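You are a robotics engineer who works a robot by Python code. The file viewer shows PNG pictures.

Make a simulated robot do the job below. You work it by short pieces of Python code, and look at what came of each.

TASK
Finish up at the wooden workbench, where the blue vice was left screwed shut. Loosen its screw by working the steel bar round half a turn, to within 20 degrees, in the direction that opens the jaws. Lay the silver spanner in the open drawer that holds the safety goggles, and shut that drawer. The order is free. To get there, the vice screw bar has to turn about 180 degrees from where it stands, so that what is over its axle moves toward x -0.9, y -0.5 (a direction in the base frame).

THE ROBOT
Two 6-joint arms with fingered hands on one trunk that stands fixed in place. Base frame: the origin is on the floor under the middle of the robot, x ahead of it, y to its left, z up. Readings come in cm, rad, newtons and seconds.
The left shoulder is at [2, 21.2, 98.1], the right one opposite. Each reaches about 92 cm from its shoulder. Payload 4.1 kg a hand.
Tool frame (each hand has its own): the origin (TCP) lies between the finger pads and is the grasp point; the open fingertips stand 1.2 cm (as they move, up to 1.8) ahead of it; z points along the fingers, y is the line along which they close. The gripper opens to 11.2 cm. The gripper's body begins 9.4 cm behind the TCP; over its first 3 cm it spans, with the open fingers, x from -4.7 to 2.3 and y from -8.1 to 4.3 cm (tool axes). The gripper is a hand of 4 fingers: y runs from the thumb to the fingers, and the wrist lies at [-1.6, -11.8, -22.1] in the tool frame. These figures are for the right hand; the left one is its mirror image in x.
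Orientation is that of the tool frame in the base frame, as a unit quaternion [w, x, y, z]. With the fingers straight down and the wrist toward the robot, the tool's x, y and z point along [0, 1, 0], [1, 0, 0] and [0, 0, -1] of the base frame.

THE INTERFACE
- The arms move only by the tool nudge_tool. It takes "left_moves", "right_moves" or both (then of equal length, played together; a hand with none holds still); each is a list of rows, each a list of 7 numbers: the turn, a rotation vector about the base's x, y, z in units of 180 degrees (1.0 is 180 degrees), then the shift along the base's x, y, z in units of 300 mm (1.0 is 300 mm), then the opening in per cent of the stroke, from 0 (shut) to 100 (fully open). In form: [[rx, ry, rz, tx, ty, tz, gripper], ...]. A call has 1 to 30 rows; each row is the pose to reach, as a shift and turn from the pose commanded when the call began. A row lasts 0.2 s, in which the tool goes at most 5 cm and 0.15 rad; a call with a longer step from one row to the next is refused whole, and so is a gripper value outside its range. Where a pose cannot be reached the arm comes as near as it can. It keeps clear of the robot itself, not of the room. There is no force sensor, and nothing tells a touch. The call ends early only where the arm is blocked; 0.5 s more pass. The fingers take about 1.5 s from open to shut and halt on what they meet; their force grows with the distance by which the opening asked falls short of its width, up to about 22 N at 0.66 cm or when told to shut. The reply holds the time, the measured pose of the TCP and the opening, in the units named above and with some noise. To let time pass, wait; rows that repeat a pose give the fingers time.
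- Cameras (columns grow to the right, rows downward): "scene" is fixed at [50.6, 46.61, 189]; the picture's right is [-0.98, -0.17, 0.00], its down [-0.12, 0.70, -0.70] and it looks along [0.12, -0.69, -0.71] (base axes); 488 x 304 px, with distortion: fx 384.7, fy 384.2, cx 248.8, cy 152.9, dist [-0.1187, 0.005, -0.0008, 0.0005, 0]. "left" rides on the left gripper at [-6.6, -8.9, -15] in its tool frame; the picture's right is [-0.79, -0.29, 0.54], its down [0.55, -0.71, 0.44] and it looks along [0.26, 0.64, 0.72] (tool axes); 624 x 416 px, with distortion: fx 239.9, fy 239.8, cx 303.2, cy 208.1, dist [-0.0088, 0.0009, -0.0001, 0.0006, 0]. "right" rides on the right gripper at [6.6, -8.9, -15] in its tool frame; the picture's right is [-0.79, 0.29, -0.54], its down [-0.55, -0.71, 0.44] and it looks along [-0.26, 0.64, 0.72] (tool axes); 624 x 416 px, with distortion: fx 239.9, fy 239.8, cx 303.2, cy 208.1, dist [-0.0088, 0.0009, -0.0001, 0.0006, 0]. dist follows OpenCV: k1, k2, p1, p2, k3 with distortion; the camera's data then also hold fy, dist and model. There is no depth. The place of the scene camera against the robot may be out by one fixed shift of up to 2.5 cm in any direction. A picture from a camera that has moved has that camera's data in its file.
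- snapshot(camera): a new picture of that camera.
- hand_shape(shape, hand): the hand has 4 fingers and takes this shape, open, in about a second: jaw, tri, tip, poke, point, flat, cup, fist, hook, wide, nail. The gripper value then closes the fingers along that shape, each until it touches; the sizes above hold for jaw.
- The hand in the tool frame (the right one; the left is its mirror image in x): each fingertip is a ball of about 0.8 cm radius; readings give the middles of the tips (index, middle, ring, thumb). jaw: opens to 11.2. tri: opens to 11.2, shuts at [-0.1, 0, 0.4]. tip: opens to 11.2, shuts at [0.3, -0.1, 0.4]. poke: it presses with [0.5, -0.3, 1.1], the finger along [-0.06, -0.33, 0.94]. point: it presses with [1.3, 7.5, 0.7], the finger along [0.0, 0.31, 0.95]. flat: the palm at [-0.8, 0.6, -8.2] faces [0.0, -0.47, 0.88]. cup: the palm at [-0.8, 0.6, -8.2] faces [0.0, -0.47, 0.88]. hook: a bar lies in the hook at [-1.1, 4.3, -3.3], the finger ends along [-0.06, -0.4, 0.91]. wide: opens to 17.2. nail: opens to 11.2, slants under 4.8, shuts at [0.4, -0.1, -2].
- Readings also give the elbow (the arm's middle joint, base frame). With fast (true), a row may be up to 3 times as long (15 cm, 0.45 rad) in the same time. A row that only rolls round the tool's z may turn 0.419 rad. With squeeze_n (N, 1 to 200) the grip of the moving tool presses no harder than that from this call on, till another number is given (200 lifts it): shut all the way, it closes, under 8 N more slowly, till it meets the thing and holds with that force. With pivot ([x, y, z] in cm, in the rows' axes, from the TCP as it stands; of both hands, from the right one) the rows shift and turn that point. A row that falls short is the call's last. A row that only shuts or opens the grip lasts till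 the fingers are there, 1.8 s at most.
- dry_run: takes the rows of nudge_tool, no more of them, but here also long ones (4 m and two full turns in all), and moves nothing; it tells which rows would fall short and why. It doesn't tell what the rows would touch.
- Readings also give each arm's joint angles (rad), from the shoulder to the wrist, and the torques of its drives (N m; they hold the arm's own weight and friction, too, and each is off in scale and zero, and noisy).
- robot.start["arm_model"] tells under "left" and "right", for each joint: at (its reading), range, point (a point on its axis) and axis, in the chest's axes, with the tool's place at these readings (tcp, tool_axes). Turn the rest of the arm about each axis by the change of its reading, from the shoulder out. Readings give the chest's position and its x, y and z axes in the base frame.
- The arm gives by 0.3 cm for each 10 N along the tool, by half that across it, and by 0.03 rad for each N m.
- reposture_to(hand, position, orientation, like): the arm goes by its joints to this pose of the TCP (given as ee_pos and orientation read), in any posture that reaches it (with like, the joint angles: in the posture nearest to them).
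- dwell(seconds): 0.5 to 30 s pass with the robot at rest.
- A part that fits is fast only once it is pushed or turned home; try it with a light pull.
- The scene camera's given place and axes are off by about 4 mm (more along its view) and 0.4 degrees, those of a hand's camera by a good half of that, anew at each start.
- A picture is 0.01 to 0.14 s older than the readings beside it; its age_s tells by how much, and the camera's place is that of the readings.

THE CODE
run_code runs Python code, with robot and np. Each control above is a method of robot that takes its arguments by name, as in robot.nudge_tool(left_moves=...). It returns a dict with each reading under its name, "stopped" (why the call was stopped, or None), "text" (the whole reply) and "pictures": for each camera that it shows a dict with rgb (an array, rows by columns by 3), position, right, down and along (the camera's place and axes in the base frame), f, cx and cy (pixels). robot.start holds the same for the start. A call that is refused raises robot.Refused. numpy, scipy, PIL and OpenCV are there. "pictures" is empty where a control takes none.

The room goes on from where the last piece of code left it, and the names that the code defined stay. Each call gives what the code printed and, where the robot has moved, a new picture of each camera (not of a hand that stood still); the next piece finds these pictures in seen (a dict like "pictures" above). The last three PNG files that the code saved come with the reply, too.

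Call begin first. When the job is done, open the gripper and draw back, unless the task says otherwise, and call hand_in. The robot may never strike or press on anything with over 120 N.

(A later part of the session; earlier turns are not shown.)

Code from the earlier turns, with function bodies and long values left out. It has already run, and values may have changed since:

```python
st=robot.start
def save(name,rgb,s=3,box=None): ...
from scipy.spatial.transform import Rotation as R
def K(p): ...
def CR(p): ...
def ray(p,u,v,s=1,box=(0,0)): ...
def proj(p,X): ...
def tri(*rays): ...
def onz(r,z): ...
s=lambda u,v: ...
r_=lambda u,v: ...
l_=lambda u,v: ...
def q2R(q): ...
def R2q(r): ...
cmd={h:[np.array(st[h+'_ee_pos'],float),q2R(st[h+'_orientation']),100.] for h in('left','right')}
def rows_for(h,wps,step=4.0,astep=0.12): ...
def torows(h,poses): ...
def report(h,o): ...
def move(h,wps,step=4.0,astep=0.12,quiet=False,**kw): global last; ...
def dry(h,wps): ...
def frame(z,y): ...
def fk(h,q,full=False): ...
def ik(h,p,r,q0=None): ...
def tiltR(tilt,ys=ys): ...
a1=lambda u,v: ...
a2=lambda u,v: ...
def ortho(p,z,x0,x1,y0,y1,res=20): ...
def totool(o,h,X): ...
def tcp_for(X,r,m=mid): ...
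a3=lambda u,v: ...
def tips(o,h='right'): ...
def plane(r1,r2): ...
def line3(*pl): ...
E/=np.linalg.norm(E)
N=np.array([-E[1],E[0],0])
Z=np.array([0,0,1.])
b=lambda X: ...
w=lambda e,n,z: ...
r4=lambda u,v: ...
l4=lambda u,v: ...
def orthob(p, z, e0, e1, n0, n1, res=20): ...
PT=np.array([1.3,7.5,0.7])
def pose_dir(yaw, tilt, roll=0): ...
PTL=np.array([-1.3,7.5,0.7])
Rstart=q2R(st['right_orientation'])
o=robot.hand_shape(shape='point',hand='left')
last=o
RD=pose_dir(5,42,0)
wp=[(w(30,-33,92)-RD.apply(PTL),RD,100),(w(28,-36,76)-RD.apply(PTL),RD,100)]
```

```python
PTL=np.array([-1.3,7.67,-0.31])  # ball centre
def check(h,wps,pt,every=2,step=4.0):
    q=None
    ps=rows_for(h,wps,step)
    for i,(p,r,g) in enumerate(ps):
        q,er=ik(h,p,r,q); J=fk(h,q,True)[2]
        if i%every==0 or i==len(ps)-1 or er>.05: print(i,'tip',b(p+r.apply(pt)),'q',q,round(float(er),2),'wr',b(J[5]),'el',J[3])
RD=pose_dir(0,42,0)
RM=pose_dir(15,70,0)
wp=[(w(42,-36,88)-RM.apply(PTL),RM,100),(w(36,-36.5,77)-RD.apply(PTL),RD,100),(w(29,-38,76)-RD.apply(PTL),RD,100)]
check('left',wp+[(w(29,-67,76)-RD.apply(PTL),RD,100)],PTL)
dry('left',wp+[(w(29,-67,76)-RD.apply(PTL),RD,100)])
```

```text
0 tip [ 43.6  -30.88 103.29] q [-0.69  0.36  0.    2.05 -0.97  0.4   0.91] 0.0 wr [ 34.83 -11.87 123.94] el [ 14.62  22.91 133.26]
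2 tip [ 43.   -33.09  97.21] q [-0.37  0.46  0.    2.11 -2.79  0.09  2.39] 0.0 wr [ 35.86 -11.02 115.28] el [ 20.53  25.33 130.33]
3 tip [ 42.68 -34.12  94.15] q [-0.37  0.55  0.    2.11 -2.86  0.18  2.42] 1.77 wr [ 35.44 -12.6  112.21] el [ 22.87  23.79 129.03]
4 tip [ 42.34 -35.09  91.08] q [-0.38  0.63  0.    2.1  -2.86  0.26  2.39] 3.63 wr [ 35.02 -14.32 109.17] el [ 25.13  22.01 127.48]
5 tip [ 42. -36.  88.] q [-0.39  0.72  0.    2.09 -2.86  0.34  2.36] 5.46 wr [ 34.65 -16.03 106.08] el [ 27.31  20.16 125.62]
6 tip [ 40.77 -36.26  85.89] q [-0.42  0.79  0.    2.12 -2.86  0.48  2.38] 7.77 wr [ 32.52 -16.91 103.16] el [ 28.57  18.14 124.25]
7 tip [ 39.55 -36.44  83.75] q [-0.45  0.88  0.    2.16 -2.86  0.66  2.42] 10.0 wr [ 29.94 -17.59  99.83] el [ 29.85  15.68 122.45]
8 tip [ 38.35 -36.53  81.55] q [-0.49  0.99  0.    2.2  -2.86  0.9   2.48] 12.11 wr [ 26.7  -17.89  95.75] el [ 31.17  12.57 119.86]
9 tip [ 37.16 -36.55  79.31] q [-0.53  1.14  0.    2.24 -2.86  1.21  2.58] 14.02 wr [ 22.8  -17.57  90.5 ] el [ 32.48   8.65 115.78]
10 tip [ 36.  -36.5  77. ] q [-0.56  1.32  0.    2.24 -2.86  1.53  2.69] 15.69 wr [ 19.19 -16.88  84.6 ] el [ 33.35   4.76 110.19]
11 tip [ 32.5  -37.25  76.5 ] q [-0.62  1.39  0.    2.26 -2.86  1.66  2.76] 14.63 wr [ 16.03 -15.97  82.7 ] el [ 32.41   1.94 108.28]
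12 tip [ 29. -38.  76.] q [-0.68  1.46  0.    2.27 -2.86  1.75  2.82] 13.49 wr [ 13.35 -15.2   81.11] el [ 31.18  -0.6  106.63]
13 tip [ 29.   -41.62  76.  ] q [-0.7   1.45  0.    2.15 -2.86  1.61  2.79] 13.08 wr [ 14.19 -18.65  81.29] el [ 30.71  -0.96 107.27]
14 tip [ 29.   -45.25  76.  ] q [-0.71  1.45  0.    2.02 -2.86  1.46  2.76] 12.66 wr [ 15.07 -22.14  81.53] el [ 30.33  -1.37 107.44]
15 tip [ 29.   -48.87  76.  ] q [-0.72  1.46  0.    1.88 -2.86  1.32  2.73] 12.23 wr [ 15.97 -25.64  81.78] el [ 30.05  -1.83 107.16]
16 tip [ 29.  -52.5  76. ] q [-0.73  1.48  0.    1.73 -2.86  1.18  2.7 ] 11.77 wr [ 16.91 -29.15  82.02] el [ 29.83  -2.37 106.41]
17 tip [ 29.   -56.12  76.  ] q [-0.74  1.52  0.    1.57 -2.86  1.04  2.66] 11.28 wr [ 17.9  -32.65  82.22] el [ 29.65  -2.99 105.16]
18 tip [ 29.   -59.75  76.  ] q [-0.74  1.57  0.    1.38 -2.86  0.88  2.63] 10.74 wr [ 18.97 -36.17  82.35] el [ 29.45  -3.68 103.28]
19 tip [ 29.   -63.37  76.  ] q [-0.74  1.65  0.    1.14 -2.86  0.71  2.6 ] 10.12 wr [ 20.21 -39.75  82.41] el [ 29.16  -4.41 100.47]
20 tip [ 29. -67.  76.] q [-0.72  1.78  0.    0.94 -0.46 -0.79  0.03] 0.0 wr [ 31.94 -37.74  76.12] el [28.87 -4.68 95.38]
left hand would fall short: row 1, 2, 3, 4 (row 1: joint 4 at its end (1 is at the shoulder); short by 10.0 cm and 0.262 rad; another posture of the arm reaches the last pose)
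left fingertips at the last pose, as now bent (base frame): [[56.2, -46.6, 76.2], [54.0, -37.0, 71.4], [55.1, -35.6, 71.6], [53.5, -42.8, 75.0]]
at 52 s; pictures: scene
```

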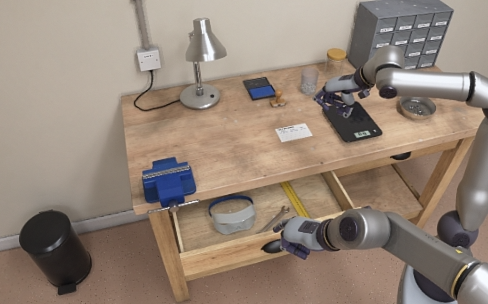

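```python
def jpath(h,q1,pt,n=10):
    q0=np.array(last[h+'_joint angles'])
    for t in np.linspace(0,1,n+1):
        q=q0+(q1-q0)*t; P,Ro,J=fk(h,q,True); print(round(t,1),'tip',b(P+Ro.apply(pt)),'tcp',b(P),'wr',b(J[5]),'el',J[3])
RM=pose_dir(0,55,0)
pM=w(35,-35,88)-RM.apply(PTL)
qM,er=ik('left',pM,RM,[-0.45,1.2,0,2.25,-0.55,-1.2,-0.4]); print(qM,er)
jpath('left',qM,PTL)
```

```text
[-0.37  0.85  0.    2.37 -0.61 -1.01 -0.24] 1.098125067658184e-14
0.0 tip [ 43.92 -29.66 106.52] tcp [ 40.35 -22.74 106.22] wr [ 34.6  -12.32 128.37] el [ 13.6   22.58 133.63]
0.1 tip [ 42.73 -31.96 103.32] tcp [ 40.04 -24.67 102.84] wr [ 35.7  -13.07 124.73] el [ 15.28  21.67 133.06]
0.2 tip [ 41.43 -33.79 100.34] tcp [ 39.59 -26.26  99.6 ] wr [ 36.67 -13.46 121.05] el [ 16.98  20.87 132.37]
0.3 tip [ 40.1  -35.17  97.64] tcp [ 39.02 -27.54  96.56] wr [ 37.49 -13.52 117.38] el [ 18.71  20.18 131.55]
0.4 tip [ 38.8  -36.14  95.28] tcp [ 38.4  -28.52  93.76] wr [ 38.15 -13.27 113.75] el [ 20.44  19.59 130.6 ]
0.5 tip [ 37.6  -36.74  93.26] tcp [ 37.76 -29.22  91.24] wr [ 38.62 -12.72 110.2 ] el [ 22.16  19.12 129.54]
0.6 tip [ 36.56 -36.99  91.6 ] tcp [ 37.17 -29.66  89.04] wr [ 38.89 -11.9  106.76] el [ 23.86  18.76 128.35]
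0.7 tip [ 35.75 -36.93  90.28] tcp [ 36.69 -29.85  87.16] wr [ 38.96 -10.84 103.46] el [ 25.52  18.51 127.05]
0.8 tip [ 35.2  -36.57  89.26] tcp [ 36.35 -29.79  85.6 ] wr [ 38.83  -9.57 100.34] el [ 27.14  18.36 125.64]
0.9 tip [ 34.95 -35.92  88.52] tcp [ 36.21 -29.48  84.34] wr [38.48 -8.12 97.41] el [ 28.7   18.32 124.13]
1.0 tip [ 35. -35.  88.] tcp [ 36.3  -28.89  83.35] wr [37.94 -6.52 94.7 ] el [ 30.19  18.38 122.51]
at 52 s; pictures: none, as the robot has not moved
```

```python
def repost(h,p,r,q):
    global last
    o=robot.reposture_to(hand=h,position=[float(x) for x in p],orientation=R2q(r),like=[float(x) for x in q]); last=o
    cmd[h][0]=np.array(p,float);cmd[h][1]=r; report(h,o); return o
o=repost('left',pM,RM,qM)
wp=[(w(29,-37.5,76)-RD.apply(PTL),RD,100)]
dry('left',wp+[(w(29,-67,76)-RD.apply(PTL),RD,100)])
```

```text
left t 54.4 pos [45.44 -9.25 83.39] err [0.   0.13 0.04] aerr [ 0.19 -0.03 -0.15] gap 0.0 stopped None
   q [-0.372, 0.843, 0.0, 2.374, -0.613, -1.011, -0.248] tau [-5.66, -15.73, 0.52, -3.28, -0.48, -1.2, 0.17] elbow [30.03, 18.27, 122.87]
every row is in reach
left fingertips at the last pose, as now bent (base frame): [[56.1, -46.5, 75.5], [53.7, -36.5, 71.7], [54.8, -35.2, 71.8], [53.3, -42.7, 74.6]]
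at 54 s; pictures: scene, left
```

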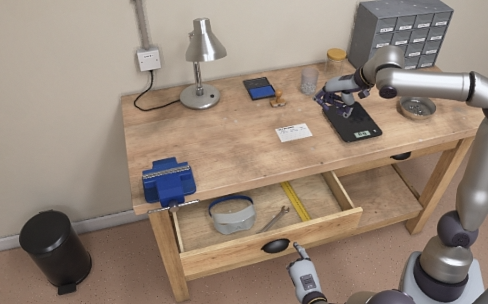

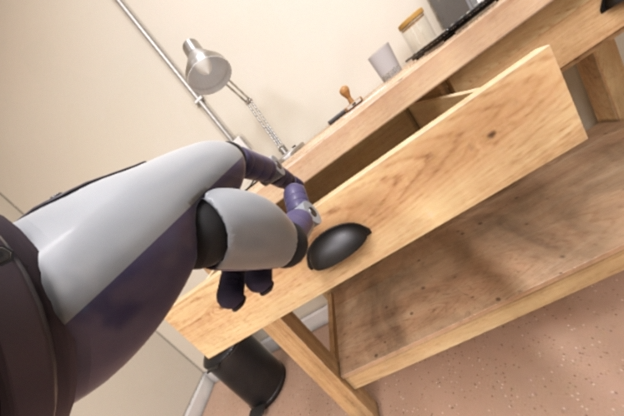

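```python
o=move('left',wp+[(w(29,-40.5,76)-RD.apply(PTL),RD,100)],step=2,squeeze_n=200); print(b(tips(o,'left')[0]))
for n in(-43,-46,-52):
    o=move('left',[(w(29,n,76)-RD.apply(PTL),RD,100)],step=0.7); print(b(tips(o,'left')[0]),o['left_fingertips'][0])
save('a.png',robot.snapshot(camera='right')['pictures']['right']['rgb'],2)
```

```text
left t 56.8 pos [ 43.19 -18.12  70.12] err [ 0.08 -0.05  0.03] aerr [0.06 0.1  0.06] gap 0.0 stopped None
   q [-0.417, 1.415, 0.0, 2.149, -0.588, -1.518, -0.415] tau [-5.89, -18.84, 0.48, -0.77, -0.4, -1.31, 0.09] elbow [36.12, 7.52, 105.15]
[ 29.   -40.5   75.49]
left t 58.1 pos [ 44.19 -20.07  70.28] err [-0.05  0.23  0.19] aerr [-0.65 -0.21 -0.23] gap 10.56 stopped None
   q [-0.454, 1.433, 0.0, 2.077, -0.564, -1.492, -0.374] tau [-7.3, -19.03, 0.57, -3.82, -0.66, -1.23, 0.17] elbow [35.49, 6.55, 105.04]
[ 29.07 -42.44  75.5 ] [-1.28, 6.94, -0.01]
left t 59.6 pos [ 45.59 -22.71  70.16] err [-0.01  0.27  0.07] aerr [-0.7  -0.02 -0.07] gap 10.56 stopped None
   q [-0.503, 1.456, 0.0, 1.976, -0.52, -1.436, -0.319] tau [-8.43, -21.12, 0.55, -4.03, -0.77, -1.26, 0.14] elbow [34.76, 4.36, 104.94]
[ 29.11 -45.49  75.61] [-1.33, 7.15, -0.12]
left t 61.9 pos [ 48.27 -28.05  70.01] err [-0.04  0.28 -0.08] aerr [-0.71  0.03  0.03] gap 0.02 stopped None
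   q [-0.583, 1.511, 0.0, 1.756, -0.459, -1.293, -0.223] tau [-8.86, -23.17, 0.47, -5.1, -0.98, -1.59, 0.12] elbow [33.11, 1.22, 103.53]
[ 29.12 -51.54  75.65] [-1.31, 7.34, -0.19]
at 62 s; pictures: scene, left, a.png
```

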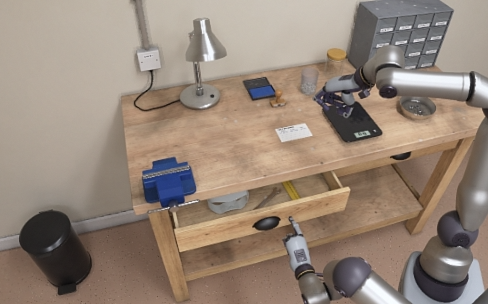

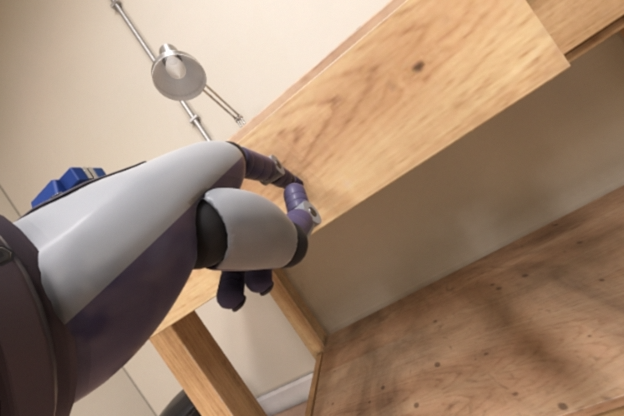

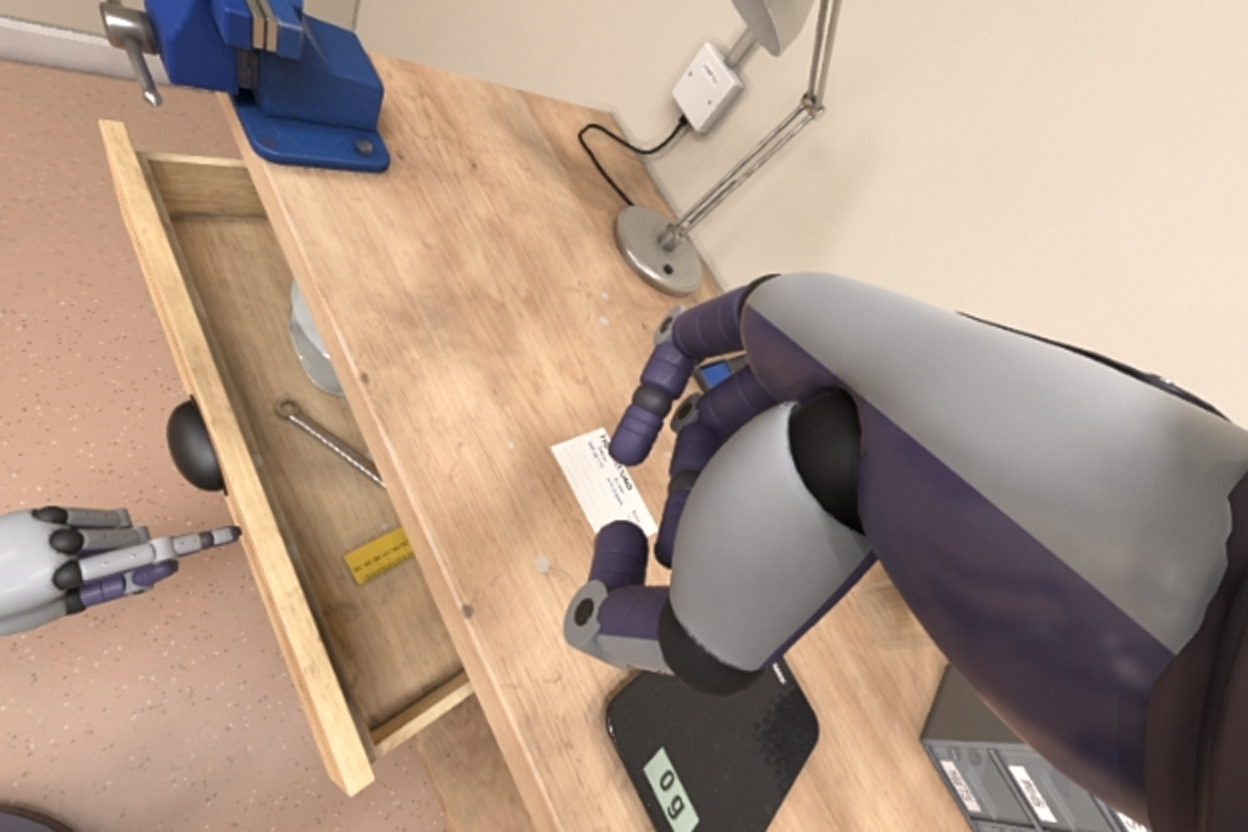

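```python
o=move('left',[(w(29,-62.5,76)-RD.apply(PTL),RD,100)],step=0.8); print(b(tips(o,'left')[0]))
for n in np.arange(-63,-68.5,-0.4):
    o=move('left',[(w(29,n,76)-RD.apply(PTL),RD,100)],step=0.7,quiet=True)
    tp=b(tips(o,'left')[0]); print(round(n,1),tp,round(tp[1]-n,2),o['left_joint torques'],o['left_fingertips'][0],o['stopped'])
    if tp[1]-n>1.0 or o['stopped']: break
save('a.png',robot.snapshot(camera='left')['pictures']['left']['rgb'],2)
save('b.png',robot.snapshot(camera='scene')['pictures']['scene']['rgb'],4,(120,120,460,304))
```

```text
left t 65.2 pos [ 53.04 -37.38  70.06] err [-0.01  0.32 -0.03] aerr [-0.74 -0.05  0.45] gap 0.02 stopped None
   q [-0.682, 1.667, 0.0, 1.26, -0.421, -0.986, -0.068] tau [-9.74, -24.31, 0.58, -6.69, -1.16, -1.59, 0.06] elbow [30.54, -2.78, 99.5]
[ 29.26 -62.07  75.57]
-63.0 [ 29.29 -62.59  75.46] 0.41 [-9.45, -25.45, 0.48, -6.98, -1.07, -1.6, 0.08] [-1.22, 7.15, -0.01] None
-63.4 [ 29.12 -62.95  75.48] 0.45 [-10.35, -25.64, 0.49, -7.27, -1.23, -1.71, 0.11] [-1.22, 7.15, -0.01] None
-63.8 [ 29.18 -63.19  75.71] 0.61 [-9.68, -25.7, 0.54, -7.38, -1.19, -1.84, 0.09] [-1.3, 7.23, -0.22] None
-64.2 [ 29.16 -63.62  75.58] 0.58 [-9.8, -25.41, 0.6, -7.39, -1.13, -1.65, 0.12] [-1.3, 7.23, -0.12] None
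-64.6 [ 29.08 -64.13  75.44] 0.47 [-9.25, -24.44, 0.54, -7.51, -1.29, -1.37, 0.15] [-1.32, 7.08, -0.05] None
-65.0 [ 29.31 -64.52  75.57] 0.48 [-10.37, -25.06, 0.47, -7.72, -1.2, -1.46, 0.15] [-1.28, 7.18, -0.09] None
-65.4 [ 29.18 -64.93  75.48] 0.47 [-10.71, -24.9, 0.55, -7.36, -1.37, -1.46, 0.1] [-1.28, 7.18, -0.09] None
-65.8 [ 29.28 -65.46  75.55] 0.34 [-10.83, -25.58, 0.55, -7.41, -1.34, -1.7, 0.09] [-1.32, 7.28, -0.08] None
-66.2 [ 29.19 -65.62  75.56] 0.58 [-10.5, -25.94, 0.6, -7.21, -1.34, -1.65, 0.04] [-1.31, 7.18, -0.08] None
-66.6 [ 29.11 -66.17  75.59] 0.43 [-9.45, -25.45, 0.58, -7.41, -1.29, -1.32, 0.14] [-1.31, 7.18, -0.08] None
-67.0 [ 29.18 -66.57  75.56] 0.43 [-9.4, -25.63, 0.42, -7.57, -1.16, -1.58, 0.12] [-1.31, 7.18, -0.08] None
-67.4 [ 29.21 -67.08  75.58] 0.32 [-9.99, -25.48, 0.52, -7.44, -1.11, -1.51, 0.12] [-1.31, 7.18, -0.08] None
-67.8 [ 29.31 -67.16  75.55] 0.64 [-10.07, -26.06, 0.54, -8.61, -1.33, -1.56, 0.13] [-1.21, 7.1, -0.06] None
-68.2 [ 29.21 -67.26  75.56] 0.94 [-11.61, -26.25, 0.49, -9.06, -1.47, -0.99, 0.14] [-1.29, 6.99, 0.01] None
at 74 s; pictures: scene, left, a.png, b.png
```

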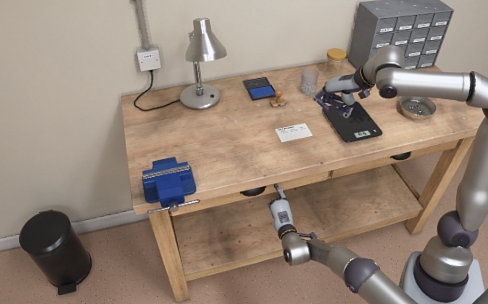

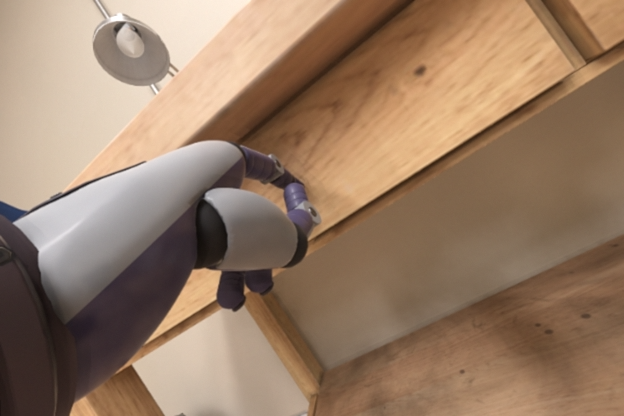

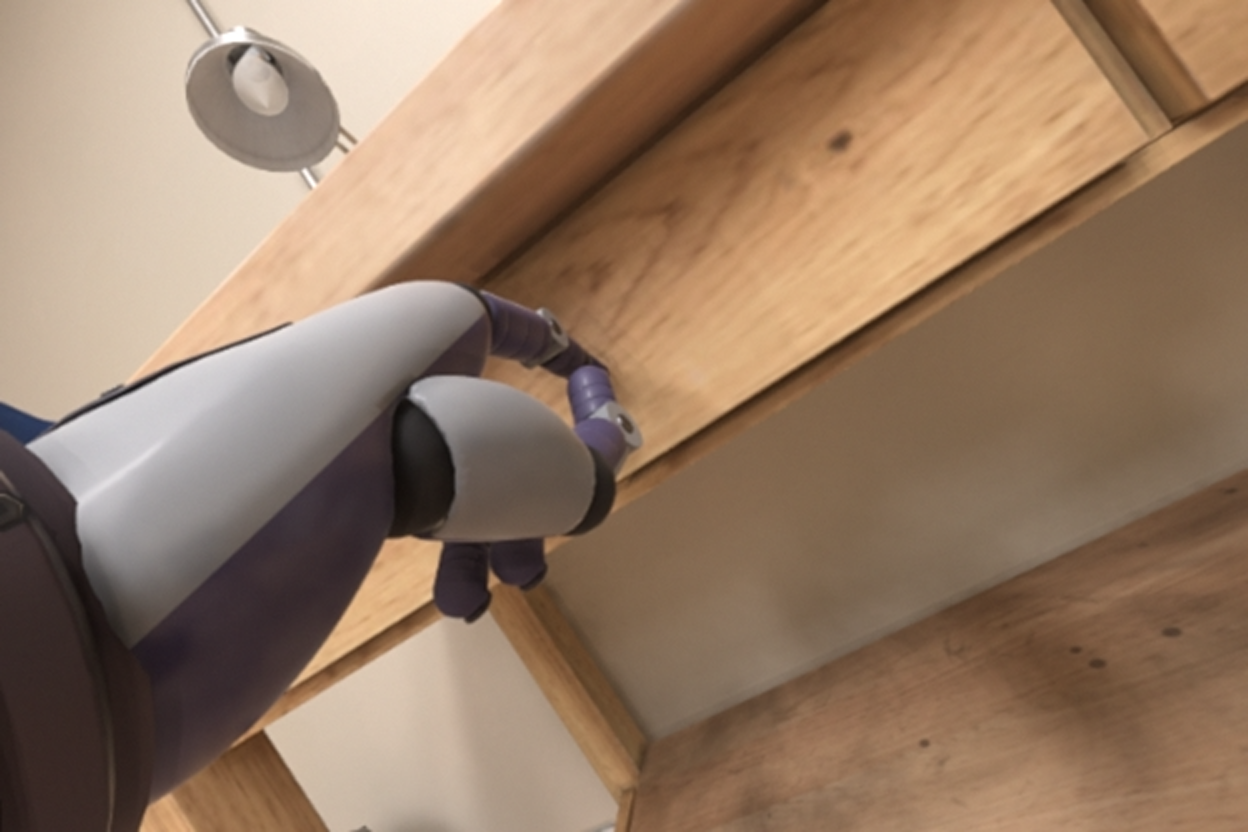

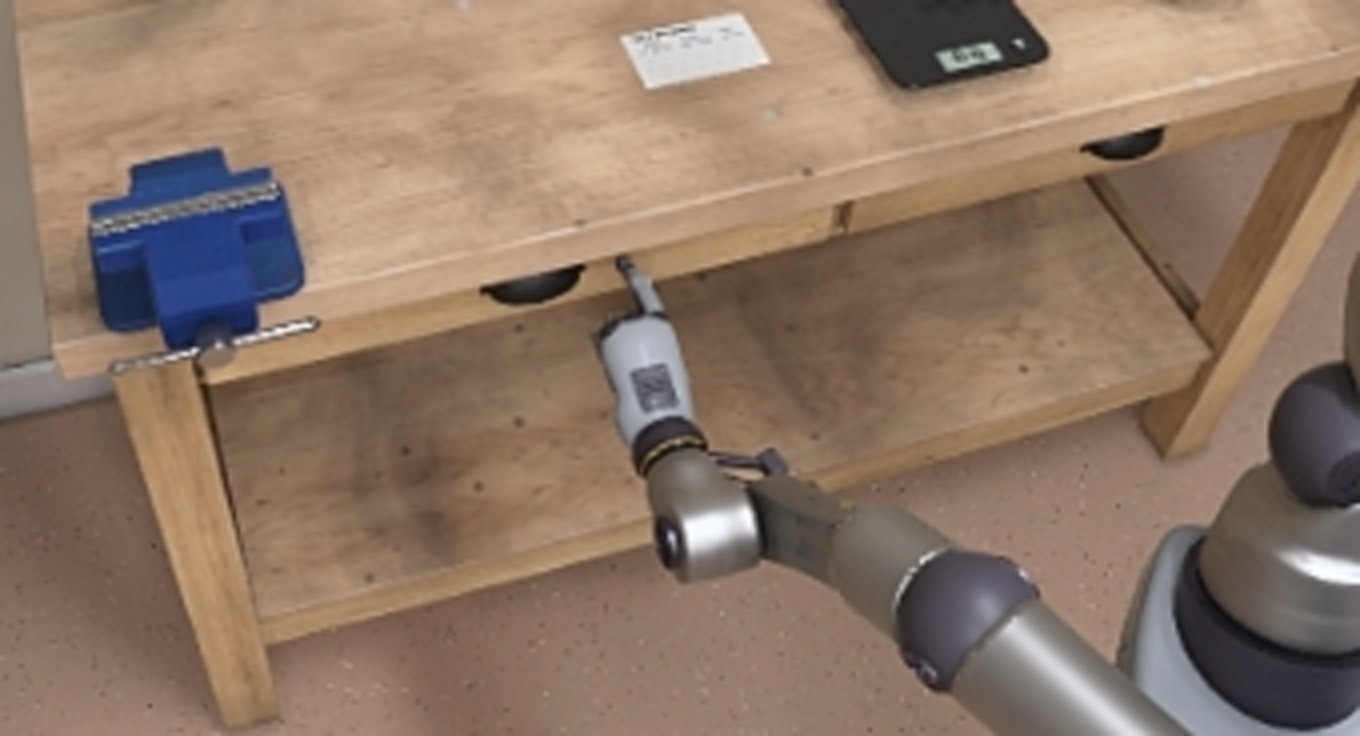

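```python
n=-68.6
o=move('left',[(w(29,n,76)-RD.apply(PTL),RD,100)],step=0.7,quiet=True)
tp=b(tips(o,'left')[0]); print(round(n,1),tp,round(tp[1]-n,2),o['left_joint torques'],o['left_fingertips'][0],o['stopped'])
D1=robot.snapshot(camera='left')['pictures']['left']
o=move('left',[(w(29,-64,76)-RD.apply(PTL),RD,100)],step=1)
o=move('left',[(w(29,-50,76)-RD.apply(PTL),RD,100)],step=3)
D2=robot.snapshot(camera='left')['pictures']['left']
save('a.png',D2['rgb'],2)
```

```text
-68.6 [ 29.27 -67.33  75.48] 1.27 [-12.84, -28.39, 0.47, -10.9, -1.4, -0.56, 0.16] [-1.16, 6.81, 0.14] None
left t 76.2 pos [ 53.64 -39.05  70.06] err [-0.09 -0.01 -0.03] aerr [-0.04  0.08  0.05] gap 10.55 stopped None
   q [-0.698, 1.698, 0.0, 1.161, -0.424, -0.913, -0.044] tau [-5.94, -23.94, 0.47, -6.03, -0.51, -1.31, 0.17] elbow [29.62, -3.71, 98.22]
left t 77.7 pos [ 47.36 -26.52  70.02] err [-0.04  0.03 -0.07] aerr [0.06 0.1  0.06] gap 10.55 stopped None
   q [-0.567, 1.485, 0.0, 1.829, -0.464, -1.328, -0.253] tau [-5.84, -20.12, 0.49, -3.05, -0.47, -1.25, 0.18] elbow [33.46, 2.28, 104.25]
at 78 s; pictures: scene, left, a.png
```

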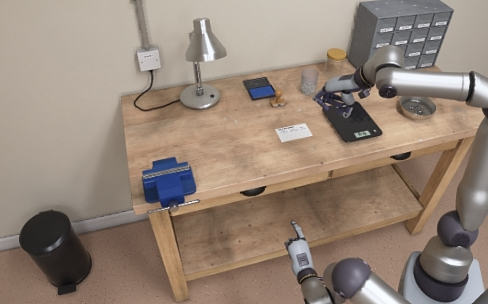

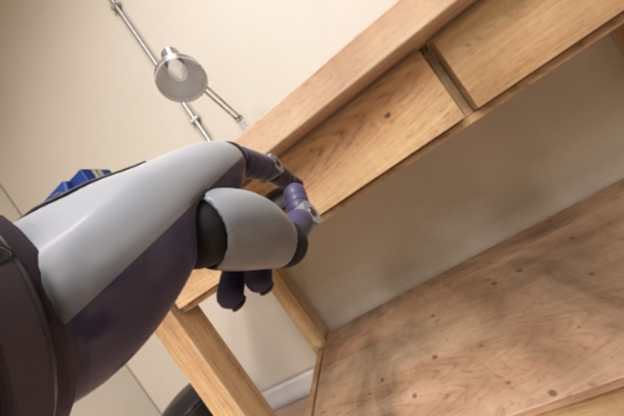

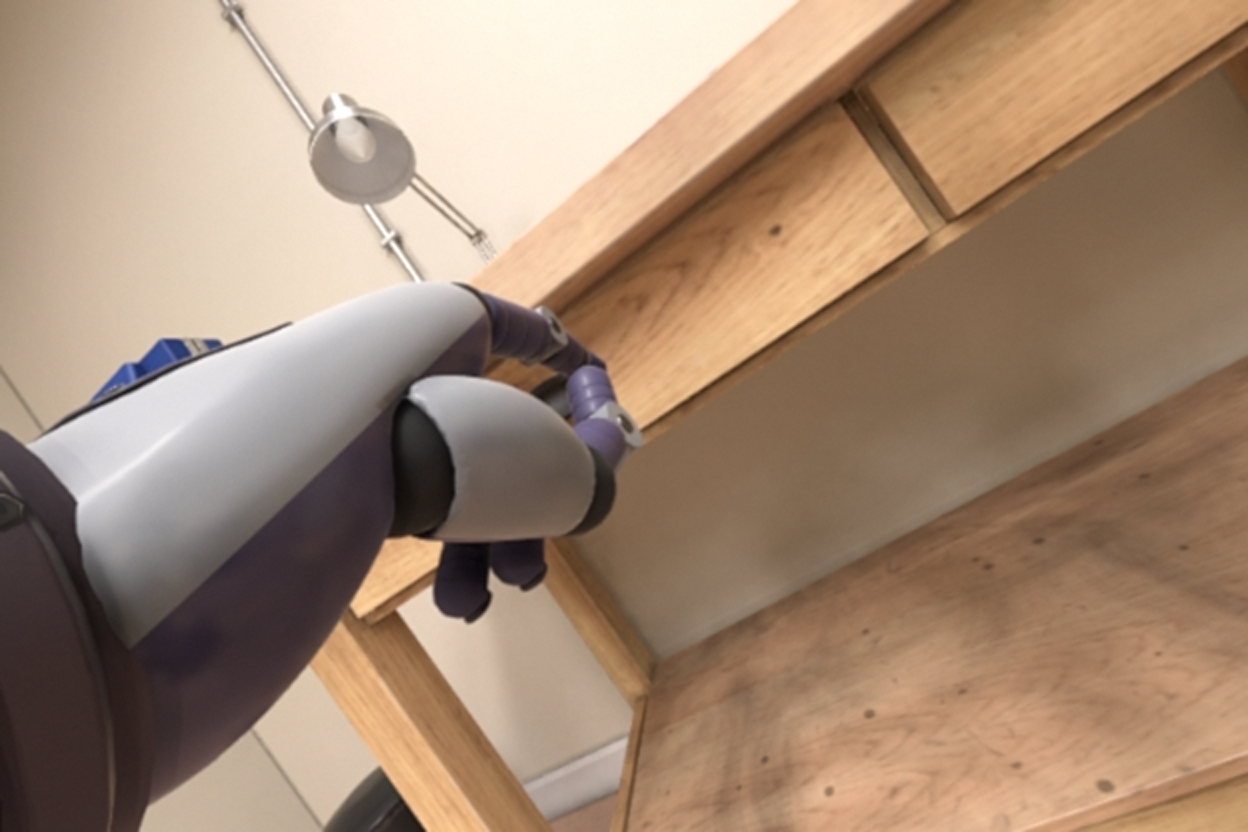

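```python
print('lamp rim',b(tri(ray(D2,362,158,2),s(620,168),ray(D1,262,108,2))[0]))
HUB=w(67.85,-54.9,92.94)
CAM={h:(q2R(st[h+'_orientation']).inv().apply(np.array(st['pictures'][h]['position'])-st[h+'_ee_pos']),q2R(st[h+'_orientation']).inv().apply(CR(st['pictures'][h]))) for h in('left','right')}
def fakecam(h,p,r):
    c=dict(st['pictures'][h]); c['position']=p+r.apply(CAM[h][0]); c['right'],c['down'],c['along']=r.apply(CAM[h][1]); return c
RV=R.from_euler('z',28,degrees=True)*Rstart
for cp in ((46,-54,118),(50,-55,114)):
    pV=w(*cp)-RV.apply(CAM['right'][0]); print(b(pV),ik('right',pV,RV),proj(fakecam('right',pV,RV),[HUB,HUB+8*E,HUB-8*E,HUB-10*N+9*Z]))
for yaw,tilt in((37,44),(37,35),(30,40),(45,40)):
    rr=pose_dir(yaw,tilt,0)
    print(yaw,tilt,[ (ik('left',w(*X)-rr.apply(PTL),rr)) for X in((61.5,-56,94.5),(68.5,-56,86),(69,-56,99.5))])
```

```text
lamp rim [ 47.92 -89.49 122.52]
[ 51.31 -63.67 103.14] (array([-0.03,  1.01,  0.  ,  0.3 , -0.31,  1.14, -0.1 ]), np.float64(1.150073020359334)) [[183.47 140.92]
 [192.9   97.3 ]
 [171.3  197.79]
 [292.65 120.47]]
[ 55.31 -64.67  99.14] (array([-0.02,  1.09,  0.  ,  0.3 , -0.33,  1.01, -0.06]), np.float64(2.4103769697662827)) [[173.21 141.85]
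 [185.88  89.71]
 [155.88 214.04]
 [307.75 116.6 ]]
37 44 [(array([-0.55,  1.31,  0.  ,  1.01,  0.31, -0.5 , -0.56]), np.float64(2.0570608156814626e-14)), (array([-0.42,  1.64,  0.  ,  0.49,  0.07, -0.3 , -0.39]), np.float64(1.8174340740022775e-13)), (array([-0.45,  1.4 ,  0.  ,  0.48,  0.66, -0.08, -0.96]), np.float64(0.3947875986659821))]
37 35 [(array([-0.53,  1.4 ,  0.  ,  1.02,  0.12, -0.73, -0.4 ]), np.float64(3.174558445471569e-14)), (array([-0.39,  1.83,  0.  ,  0.24, -0.13, -0.39, -0.2 ]), np.float64(0.280433673908768)), (array([-0.45,  1.48,  0.  ,  0.59,  0.03, -0.37, -0.34]), np.float64(3.757231581689695e-14))]
30 40 [(array([-0.48,  1.34,  0.  ,  1.06, -0.09, -0.59, -0.24]), np.float64(5.701197921924035e-14)), (array([-0.34,  1.77,  0.  ,  0.35, -0.57, -0.36,  0.19]), np.float64(1.5102180493232294e-12)), (array([-0.4 ,  1.44,  0.  ,  0.64, -0.45, -0.29,  0.1 ]), np.float64(1.4571321984363058e-10))]
45 40 [(array([-0.59,  1.38,  0.  ,  0.94,  0.52, -0.65, -0.72]), np.float64(3.80664051524371e-14)), (array([-0.46,  1.73,  0.  ,  0.31,  0.51, -0.36, -0.8 ]), np.float64(2.999102647998775e-14)), (array([-0.49,  1.45,  0.  ,  0.44,  0.93, -0.26, -1.22]), np.float64(8.373238458754498e-14))]
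at 78 s; pictures: none, as the robot has not moved
```

```python
RV=R.from_rotvec(np.radians(-8)*N)*R.from_euler('z',24,degrees=True)*Rstart
pV=w(45,-53,116)-RV.apply(CAM['right'][0]); print(b(pV),b(RV.apply([0,0,1])),ik('right',pV,RV),proj(fakecam('right',pV,RV),[HUB,HUB+8*E,HUB-8*E,HUB-10*N+9*Z]))
check('right',[(pV,RV,20)],np.zeros(3)); dry('right',[(pV,RV,20)])
RW=pose_dir(33,40,0)
RL=pose_dir(60,45,0)
wpl=[(w(40,-44,80)-RD.apply(PTL),RD,100),(w(62,-38,90)-RL.apply(PTL),RL,100)]
check('left',wpl,PTL); dry('left',wpl)
print(proj(fakecam('left',wpl[-1][0],RL),[HUB,HUB+8*E,HUB-8*E,HUB-10*N+9*Z]))
```

```text
[ 51.65 -63.01 101.93] [ 0.14 -0.   -0.99] (array([-0.01,  0.82,  0.  ,  0.78, -0.34,  0.78,  0.08]), np.float64(1.9582045183024512e-11)) [[175.54 159.85]
 [180.03 117.92]
 [169.58 216.71]
 [284.77 127.63]]
0 tip [ 19.26 -60.75 111.89] q [ 0.09 -0.03  0.    1.74 -0.66  0.81  0.53] 0.0 wr [ 10.18 -52.6  133.89] el [  4.53 -34.19 133.08]
2 tip [ 26.46 -61.25 109.68] q [ 0.05  0.12  0.    1.67 -0.66  0.72  0.53] 0.0 wr [ 16.13 -53.79 131.36] el [  9.96 -34.13 132.28]
4 tip [ 33.66 -61.76 107.46] q [ 0.03  0.28  0.    1.54 -0.63  0.66  0.48] 0.0 wr [ 22.14 -55.08 128.8 ] el [ 15.78 -33.5  130.62]
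6 tip [ 40.85 -62.26 105.25] q [ 0.01  0.46  0.    1.34 -0.55  0.64  0.37] 0.0 wr [ 28.23 -56.47 126.22] el [ 21.83 -32.24 127.82]
8 tip [ 48.05 -62.76 103.04] q [-0.01  0.68  0.    1.03 -0.42  0.69  0.19] 0.0 wr [ 34.42 -57.95 123.62] el [ 28.19 -30.16 123.25]
9 tip [ 51.65 -63.01 101.93] q [-0.01  0.82  0.    0.78 -0.34  0.78  0.08] 0.0 wr [ 37.54 -58.72 122.31] el [ 31.71 -28.58 119.58]
every row is in reach
right fingertips at the last pose, as now bent (base frame): [[76.1, -32.4, 104.1], [72.5, -34.2, 105.1], [71.7, -35.9, 106.0], [72.3, -33.0, 103.8]]
0 tip [ 31.75 -48.5   77.  ] q [-0.49  1.44  0.    1.86 -0.54 -1.3  -0.25] 0.0 wr [ 34.69 -19.24  77.12] el [ 34.94   5.04 105.39]
2 tip [ 37.25 -45.5   79.  ] q [-0.35  1.34  0.    1.89 -0.69 -1.24 -0.23] 0.0 wr [ 40.19 -16.24  79.12] el [ 36.82  10.86 107.  ]
4 tip [ 42.47 -43.61  81.12] q [-0.32  1.27  0.    1.92 -0.61 -1.23 -0.23] 0.0 wr [ 42.   -14.21  81.39] el [ 36.82  13.15 109.14]
6 tip [ 47.44 -42.62  83.34] q [-0.38  1.22  0.    1.95 -0.31 -1.26 -0.27] 0.0 wr [ 40.2  -14.12  83.95] el [ 35.53  11.75 111.72]
8 tip [ 52.39 -41.35  85.57] q [-0.45  1.17  0.    1.91 -0.   -1.23 -0.31] 0.0 wr [ 38.79 -15.29  86.52] el [ 34.13  10.27 113.83]
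10 tip [ 57.27 -39.8   87.78] q [-0.51  1.15  0.    1.81  0.3  -1.17 -0.39] 0.0 wr [ 38.03 -17.59  89.1 ] el [ 32.91   9.11 115.34]
12 tip [ 62. -38.  90.] q [-0.54  1.13  0.    1.65  0.6  -1.11 -0.56] 0.0 wr [ 38.17 -20.85  91.66] el [ 32.21   8.36 116.03]
every row is in reach
left fingertips at the last pose, as now bent (base frame): [[72.3, -5.9, 89.5], [62.2, -3.0, 86.2], [61.6, -1.3, 86.4], [67.5, -6.4, 88.9]]
[[370.12 106.37]
 [345.74 130.91]
 [409.41  66.87]
 [383.17  23.48]]
at 78 s; pictures: scene
```

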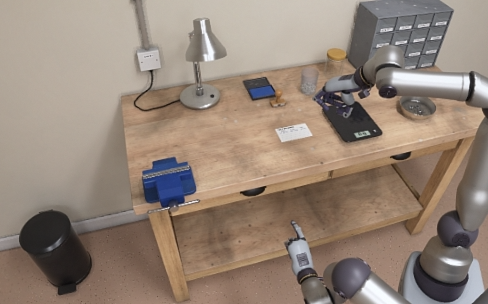

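```python
o=move('right',[(pV,RV,20)],step=3)
o=move('left',wpl,step=3,astep=0.1)
VR0=robot.snapshot(camera='right')['pictures']['right']; VL0=robot.snapshot(camera='left')['pictures']['left']; VS0=robot.snapshot(camera='scene')['pictures']['scene']
save('a.png',VR0['rgb'],5,(130,50,360,260)); save('b.png',VL0['rgb'],6,(300,0,500,160)); save('c.png',VS0['rgb'],10,(130,145,220,225))
```

```text
right t 80.7 pos [ 74.64 -32.96 102.05] err [ 0.1  -0.07  0.12] aerr [ 0.07  0.18 -0.04] gap 2.19 stopped None
   q [-0.012, 0.827, 0.0, 0.756, -0.328, 0.798, 0.068] tau [-6.6, -22.17, 0.27, -6.47, -0.62, -0.93, 0.01] elbow [31.76, -28.78, 119.48]
left t 84.3 pos [67.46 -4.36 84.38] err [ 0.11 -0.05  0.02] aerr [-0.25 -0.18  0.15] gap 10.55 stopped None
   q [-0.543, 1.136, 0.0, 1.641, 0.604, -1.115, -0.555] tau [-7.1, -20.43, 0.5, -5.2, -0.73, -1.14, 0.09] elbow [32.25, 8.29, 115.9]
at 84 s; pictures: scene, right, left, a.png, b.png, c.png
```

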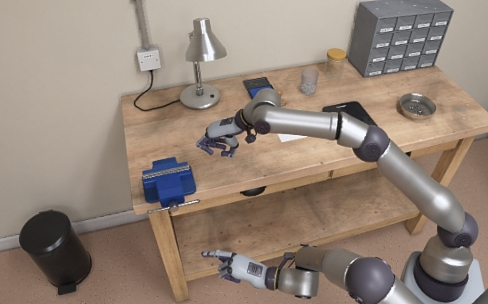

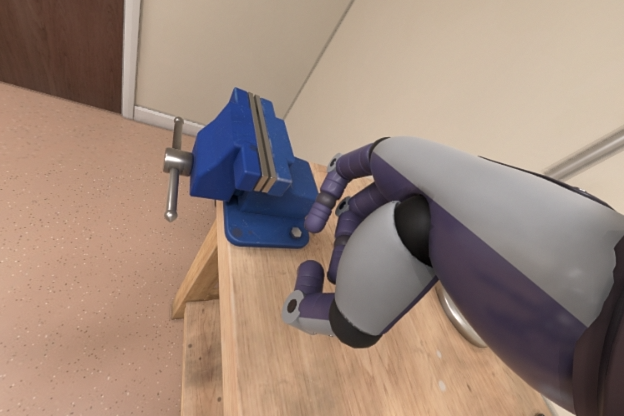

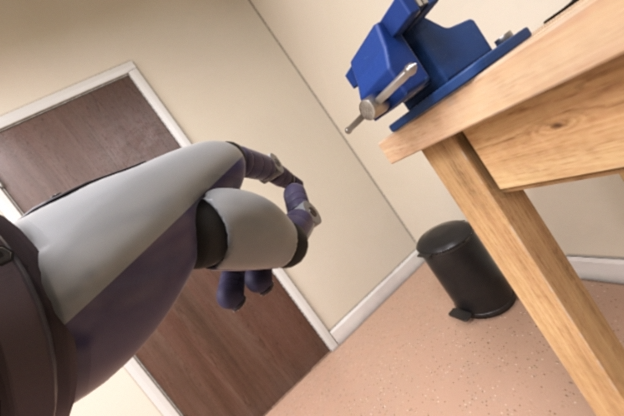

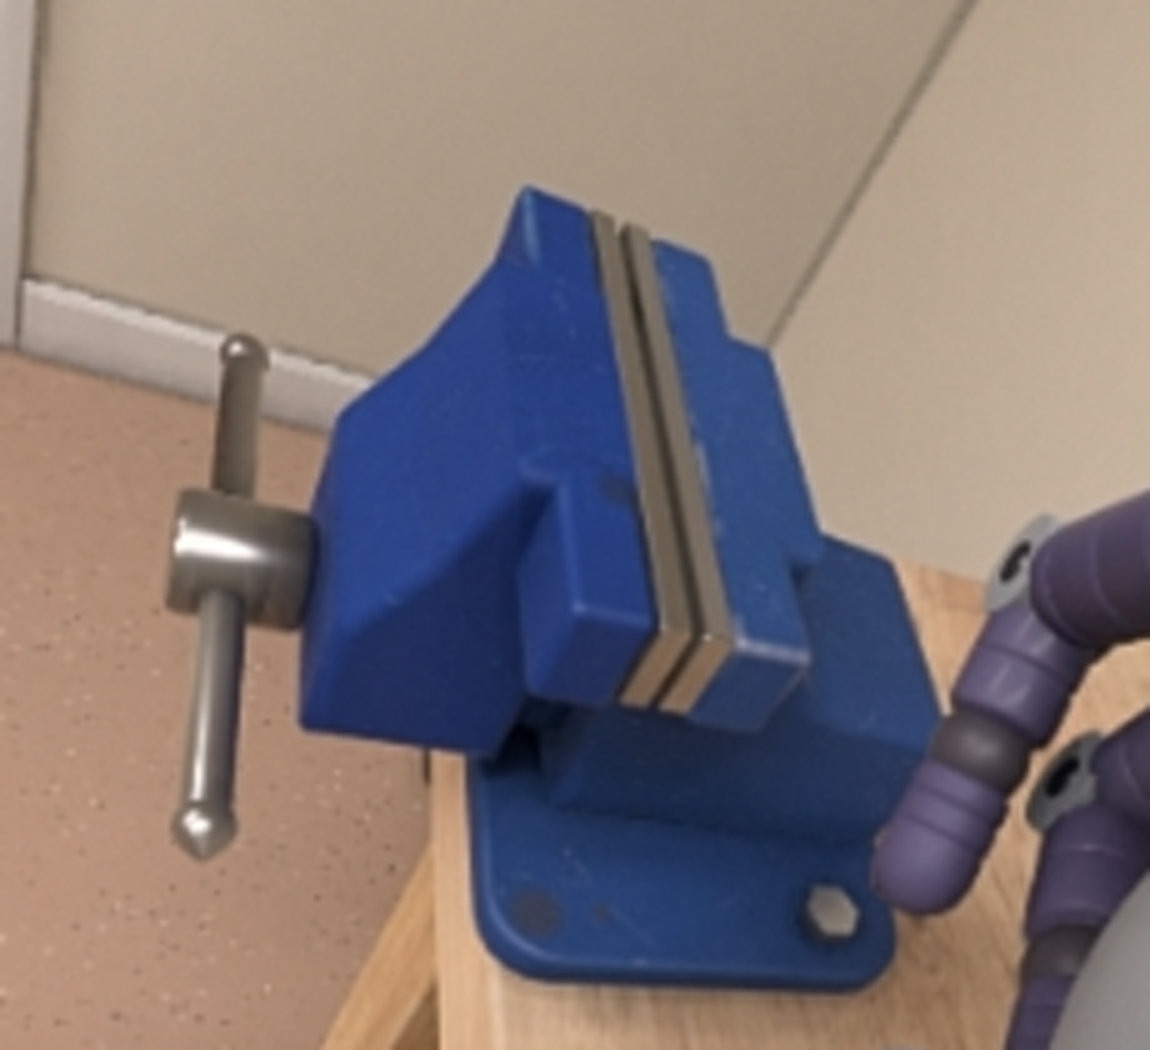

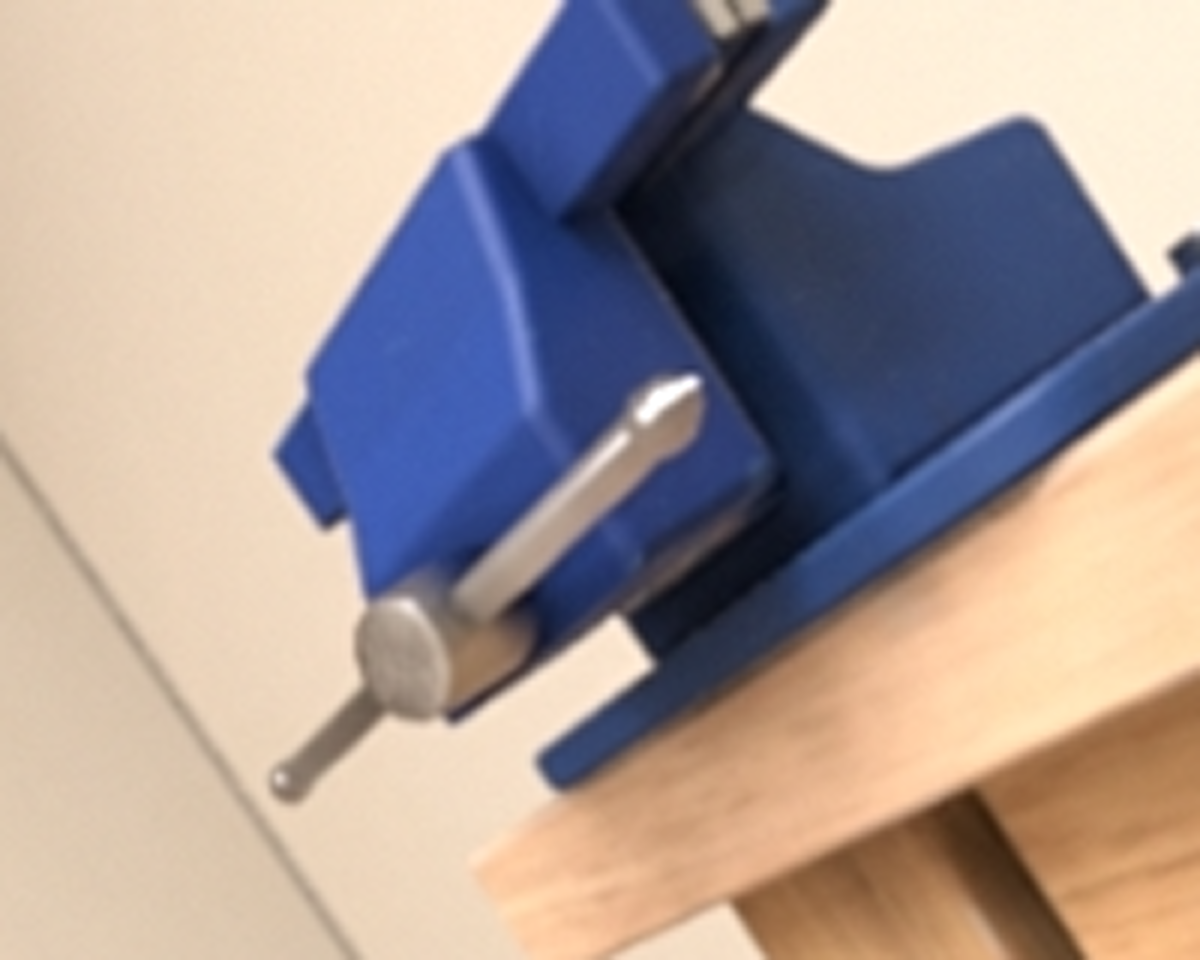

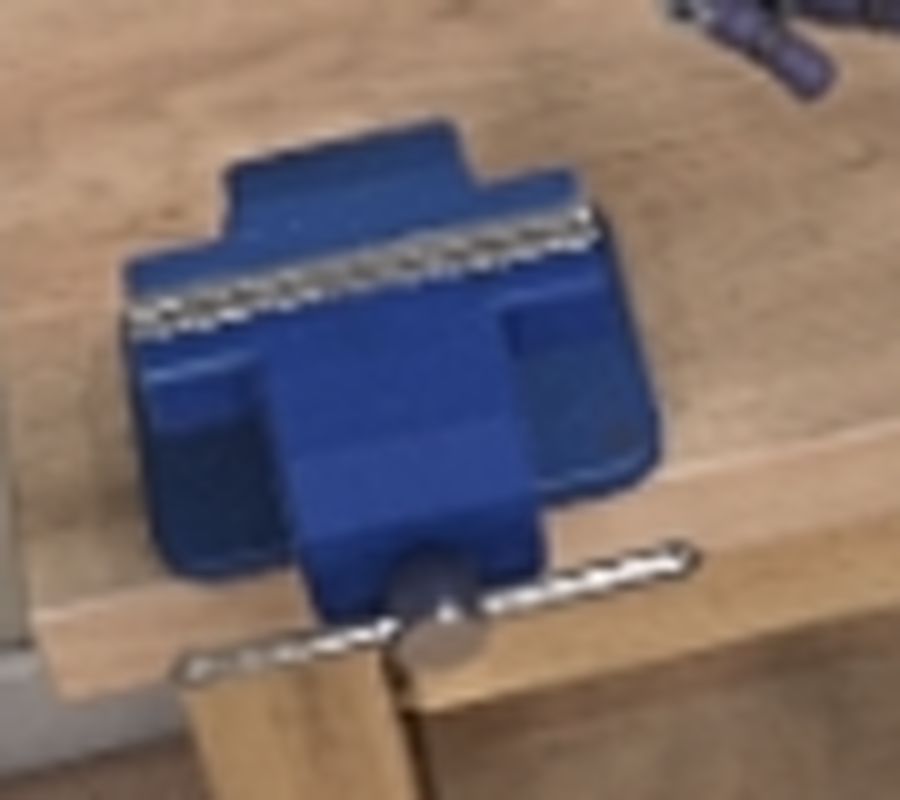

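```python
vr=lambda u,v:ray(VR0,u,v,5,(130,50)); vl=lambda u,v:ray(VL0,u,v,6,(300,0)); vs=lambda u,v:ray(VS0,u,v,10,(130,145))
def T(*r):
    X,e=tri(*r); return b(X),e
print('near knob',T(vr(204,827),vl(666,414)),T(vr(204,827),vl(666,414),vs(680,560)))
print('far knob',T(vr(243,357),vl(287,783)),T(vr(243,357),vl(287,783),vs(195,668)))
print('hub face',T(vr(177,550),vl(402,657)))
print('block top near corner',T(vr(340,642),vl(531,410)))
print('block bottom near corner',T(vr(307,724),vl(640,565)))
print('block shoulder',T(vr(530,475),vl(460,150)))
print('jaw ear bottom corner',T(vr(533,690),vl(660,85)))
print('left tip',b(tips(last,'left')[0]),T(ray(VS0,205,253.5),ray(VL0,298,185)))
print('bolt',T(vr(832,910),r_(361,146),l_(642,153)))
```

```text
near knob (array([ 60.24, -54.95,  92.74]), array([0.06, 0.06])) (array([ 60.3 , -55.25,  92.96]), array([0.37, 0.23, 0.48]))
far knob (array([ 75.42, -54.66,  92.83]), array([0.04, 0.04])) (array([ 75.49, -55.01,  93.09]), array([0.44, 0.34, 0.71]))
hub face (array([ 67.75, -53.78,  92.84]), array([0.04, 0.04]))
block top near corner (array([ 64.1 , -56.89,  95.  ]), array([0.12, 0.12]))
block bottom near corner (array([ 64.41, -57.05,  91.27]), array([0.11, 0.11]))
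block shoulder (array([ 64.47, -59.38, 100.47]), array([0.02, 0.02]))
jaw ear bottom corner (array([ 60.9 , -60.05,  98.08]), array([0.01, 0.01]))
left tip [ 61.97 -37.92  89.6 ] (array([ 62.1 , -38.44,  89.71]), array([0.35, 0.35]))
bolt (array([ 61.21, -71.71,  90.15]), array([0.21, 0.11, 0.18]))
at 84 s; pictures: none, as the robot has not moved
```

```python
print(last['left_fingertips'])
PTL=np.array([-1.3,7.15,-0.1]); FT=np.array([0,0.31,0.95])
HUB=w(67.83,-54.82,92.79)
RW=pose_dir(30,38,0)
def tipat(phi,r=6.2,d=2.0,extra=0,rr=None):
    rr=RW if rr is None else rr
    f=rr.apply(FT); a=np.radians(phi); u=-np.cos(a)*E-np.sin(a)*Z; t=np.sin(a)*E-np.cos(a)*Z
    c=np.cross(f,u);c/=np.linalg.norm(c)
    return HUB+r*u-(1.32/abs(c@t)+extra)*t+d*f
def W(phi,**k):
    rr=k.get('rr',RW); return (tipat(phi,**k)-rr.apply(PTL),rr,100)
wp=[W(0,d=-5,extra=1.5),W(0,extra=1.0)]
check('left',wp+[W(a) for a in range(0,101,20)],PTL); dry('left',wp+[W(a) for a in range(0,101,20)])
o=move('left',wp[:1],step=2.5,astep=0.1)
o=move('left',wp[1:],step=1)
def look(tag=''):
    global cR,cL,cS
    cR=robot.snapshot(camera='right')['pictures']['right']; cL=robot.snapshot(camera='left')['pictures']['left']; cS=robot.snapshot(camera='scene')['pictures']['scene']
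    save('a.png',cR['rgb'],4,(60,50,320,290)); save('b.png',cL['rgb'],4,(200,70,440,310)); save('c.png',cS['rgb'],8,(130,145,240,255))
look(); print(b(tips(o,'left')[0]),b(tips(o,'left')[3]))
```

```text
[[-1.24, 7.24, -0.11], [1.11, -2.4, -5.0], [2.69, -2.67, -5.56], [-2.07, 3.42, -3.03]]
0 tip [ 61.35 -40.58  91.08] q [-0.53  1.12  0.    1.63  0.48 -1.05 -0.53] 0.0 wr [ 39.59 -21.12  92.54] el [ 32.24   8.82 116.3 ]
2 tip [ 60.34 -45.78  94.27] q [-0.51  1.12  0.    1.55  0.22 -0.92 -0.43] 0.0 wr [ 43.08 -22.2   94.28] el [ 32.62   9.63 116.2 ]
4 tip [ 59.28 -50.75  97.42] q [-0.48  1.15  0.    1.42 -0.1  -0.79 -0.24] 0.0 wr [ 47.31 -24.13  96.05] el [ 33.49  10.05 114.92]
6 tip [ 62.57 -56.45  94.54] q [-0.47  1.38  0.    0.97 -0.14 -0.58 -0.2 ] 0.0 wr [ 50.6  -29.82  93.16] el [ 35.23   6.55 107.08]
8 tip [ 62.42 -56.45  91.43] q [-0.45  1.44  0.    0.95 -0.15 -0.62 -0.19] 0.0 wr [ 50.45 -29.82  90.05] el [ 35.58   6.22 104.96]
10 tip [ 64.27 -56.45  87.55] q [-0.41  1.56  0.    0.79 -0.24 -0.59 -0.13] 0.0 wr [ 52.3  -29.82  86.17] el [ 36.18   6.14 100.12]
12 tip [ 68.4  -56.45  85.75] q [-0.34  1.8   0.    0.3  -0.55 -0.37  0.18] 0.59 wr [ 55.94 -29.47  84.54] el [35.32  5.86 90.78]
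left hand would fall short: row 8 (row 8: the arm is stretched; short by 0.9 cm and 0.0 rad; no clear posture reaches the last pose from here)
left fingertips at the last pose, as now bent (base frame): [[86.5, -19.5, 85.8], [79.7, -12.2, 81.2], [80.0, -10.5, 81.4], [82.3, -17.6, 84.6]]
left t 85.9 pos [ 72.87 -15.19  91.76] err [-0.04 -0.14  0.03] aerr [0.05 0.29 0.04] gap 10.55 stopped None
   q [-0.48, 1.147, 0.0, 1.41, -0.086, -0.778, -0.248] tau [-7.59, -22.42, 0.55, -6.53, -0.76, -1.33, 0.12] elbow [33.65, 10.02, 114.96]
left t 87.9 pos [ 78.13 -18.64  89.02] err [-0.28  0.    0.18] aerr [-0.08  0.22  0.06] gap 10.55 stopped None
   q [-0.469, 1.379, 0.0, 0.974, -0.131, -0.576, -0.201] tau [-8.13, -23.96, 0.53, -7.24, -0.81, -1.25, 0.16] elbow [35.09, 6.2, 107.03]
[ 62.42 -56.33  94.79] [ 59.37 -52.72  93.59]
at 88 s; pictures: scene, left, a.png, b.png, c.png
```

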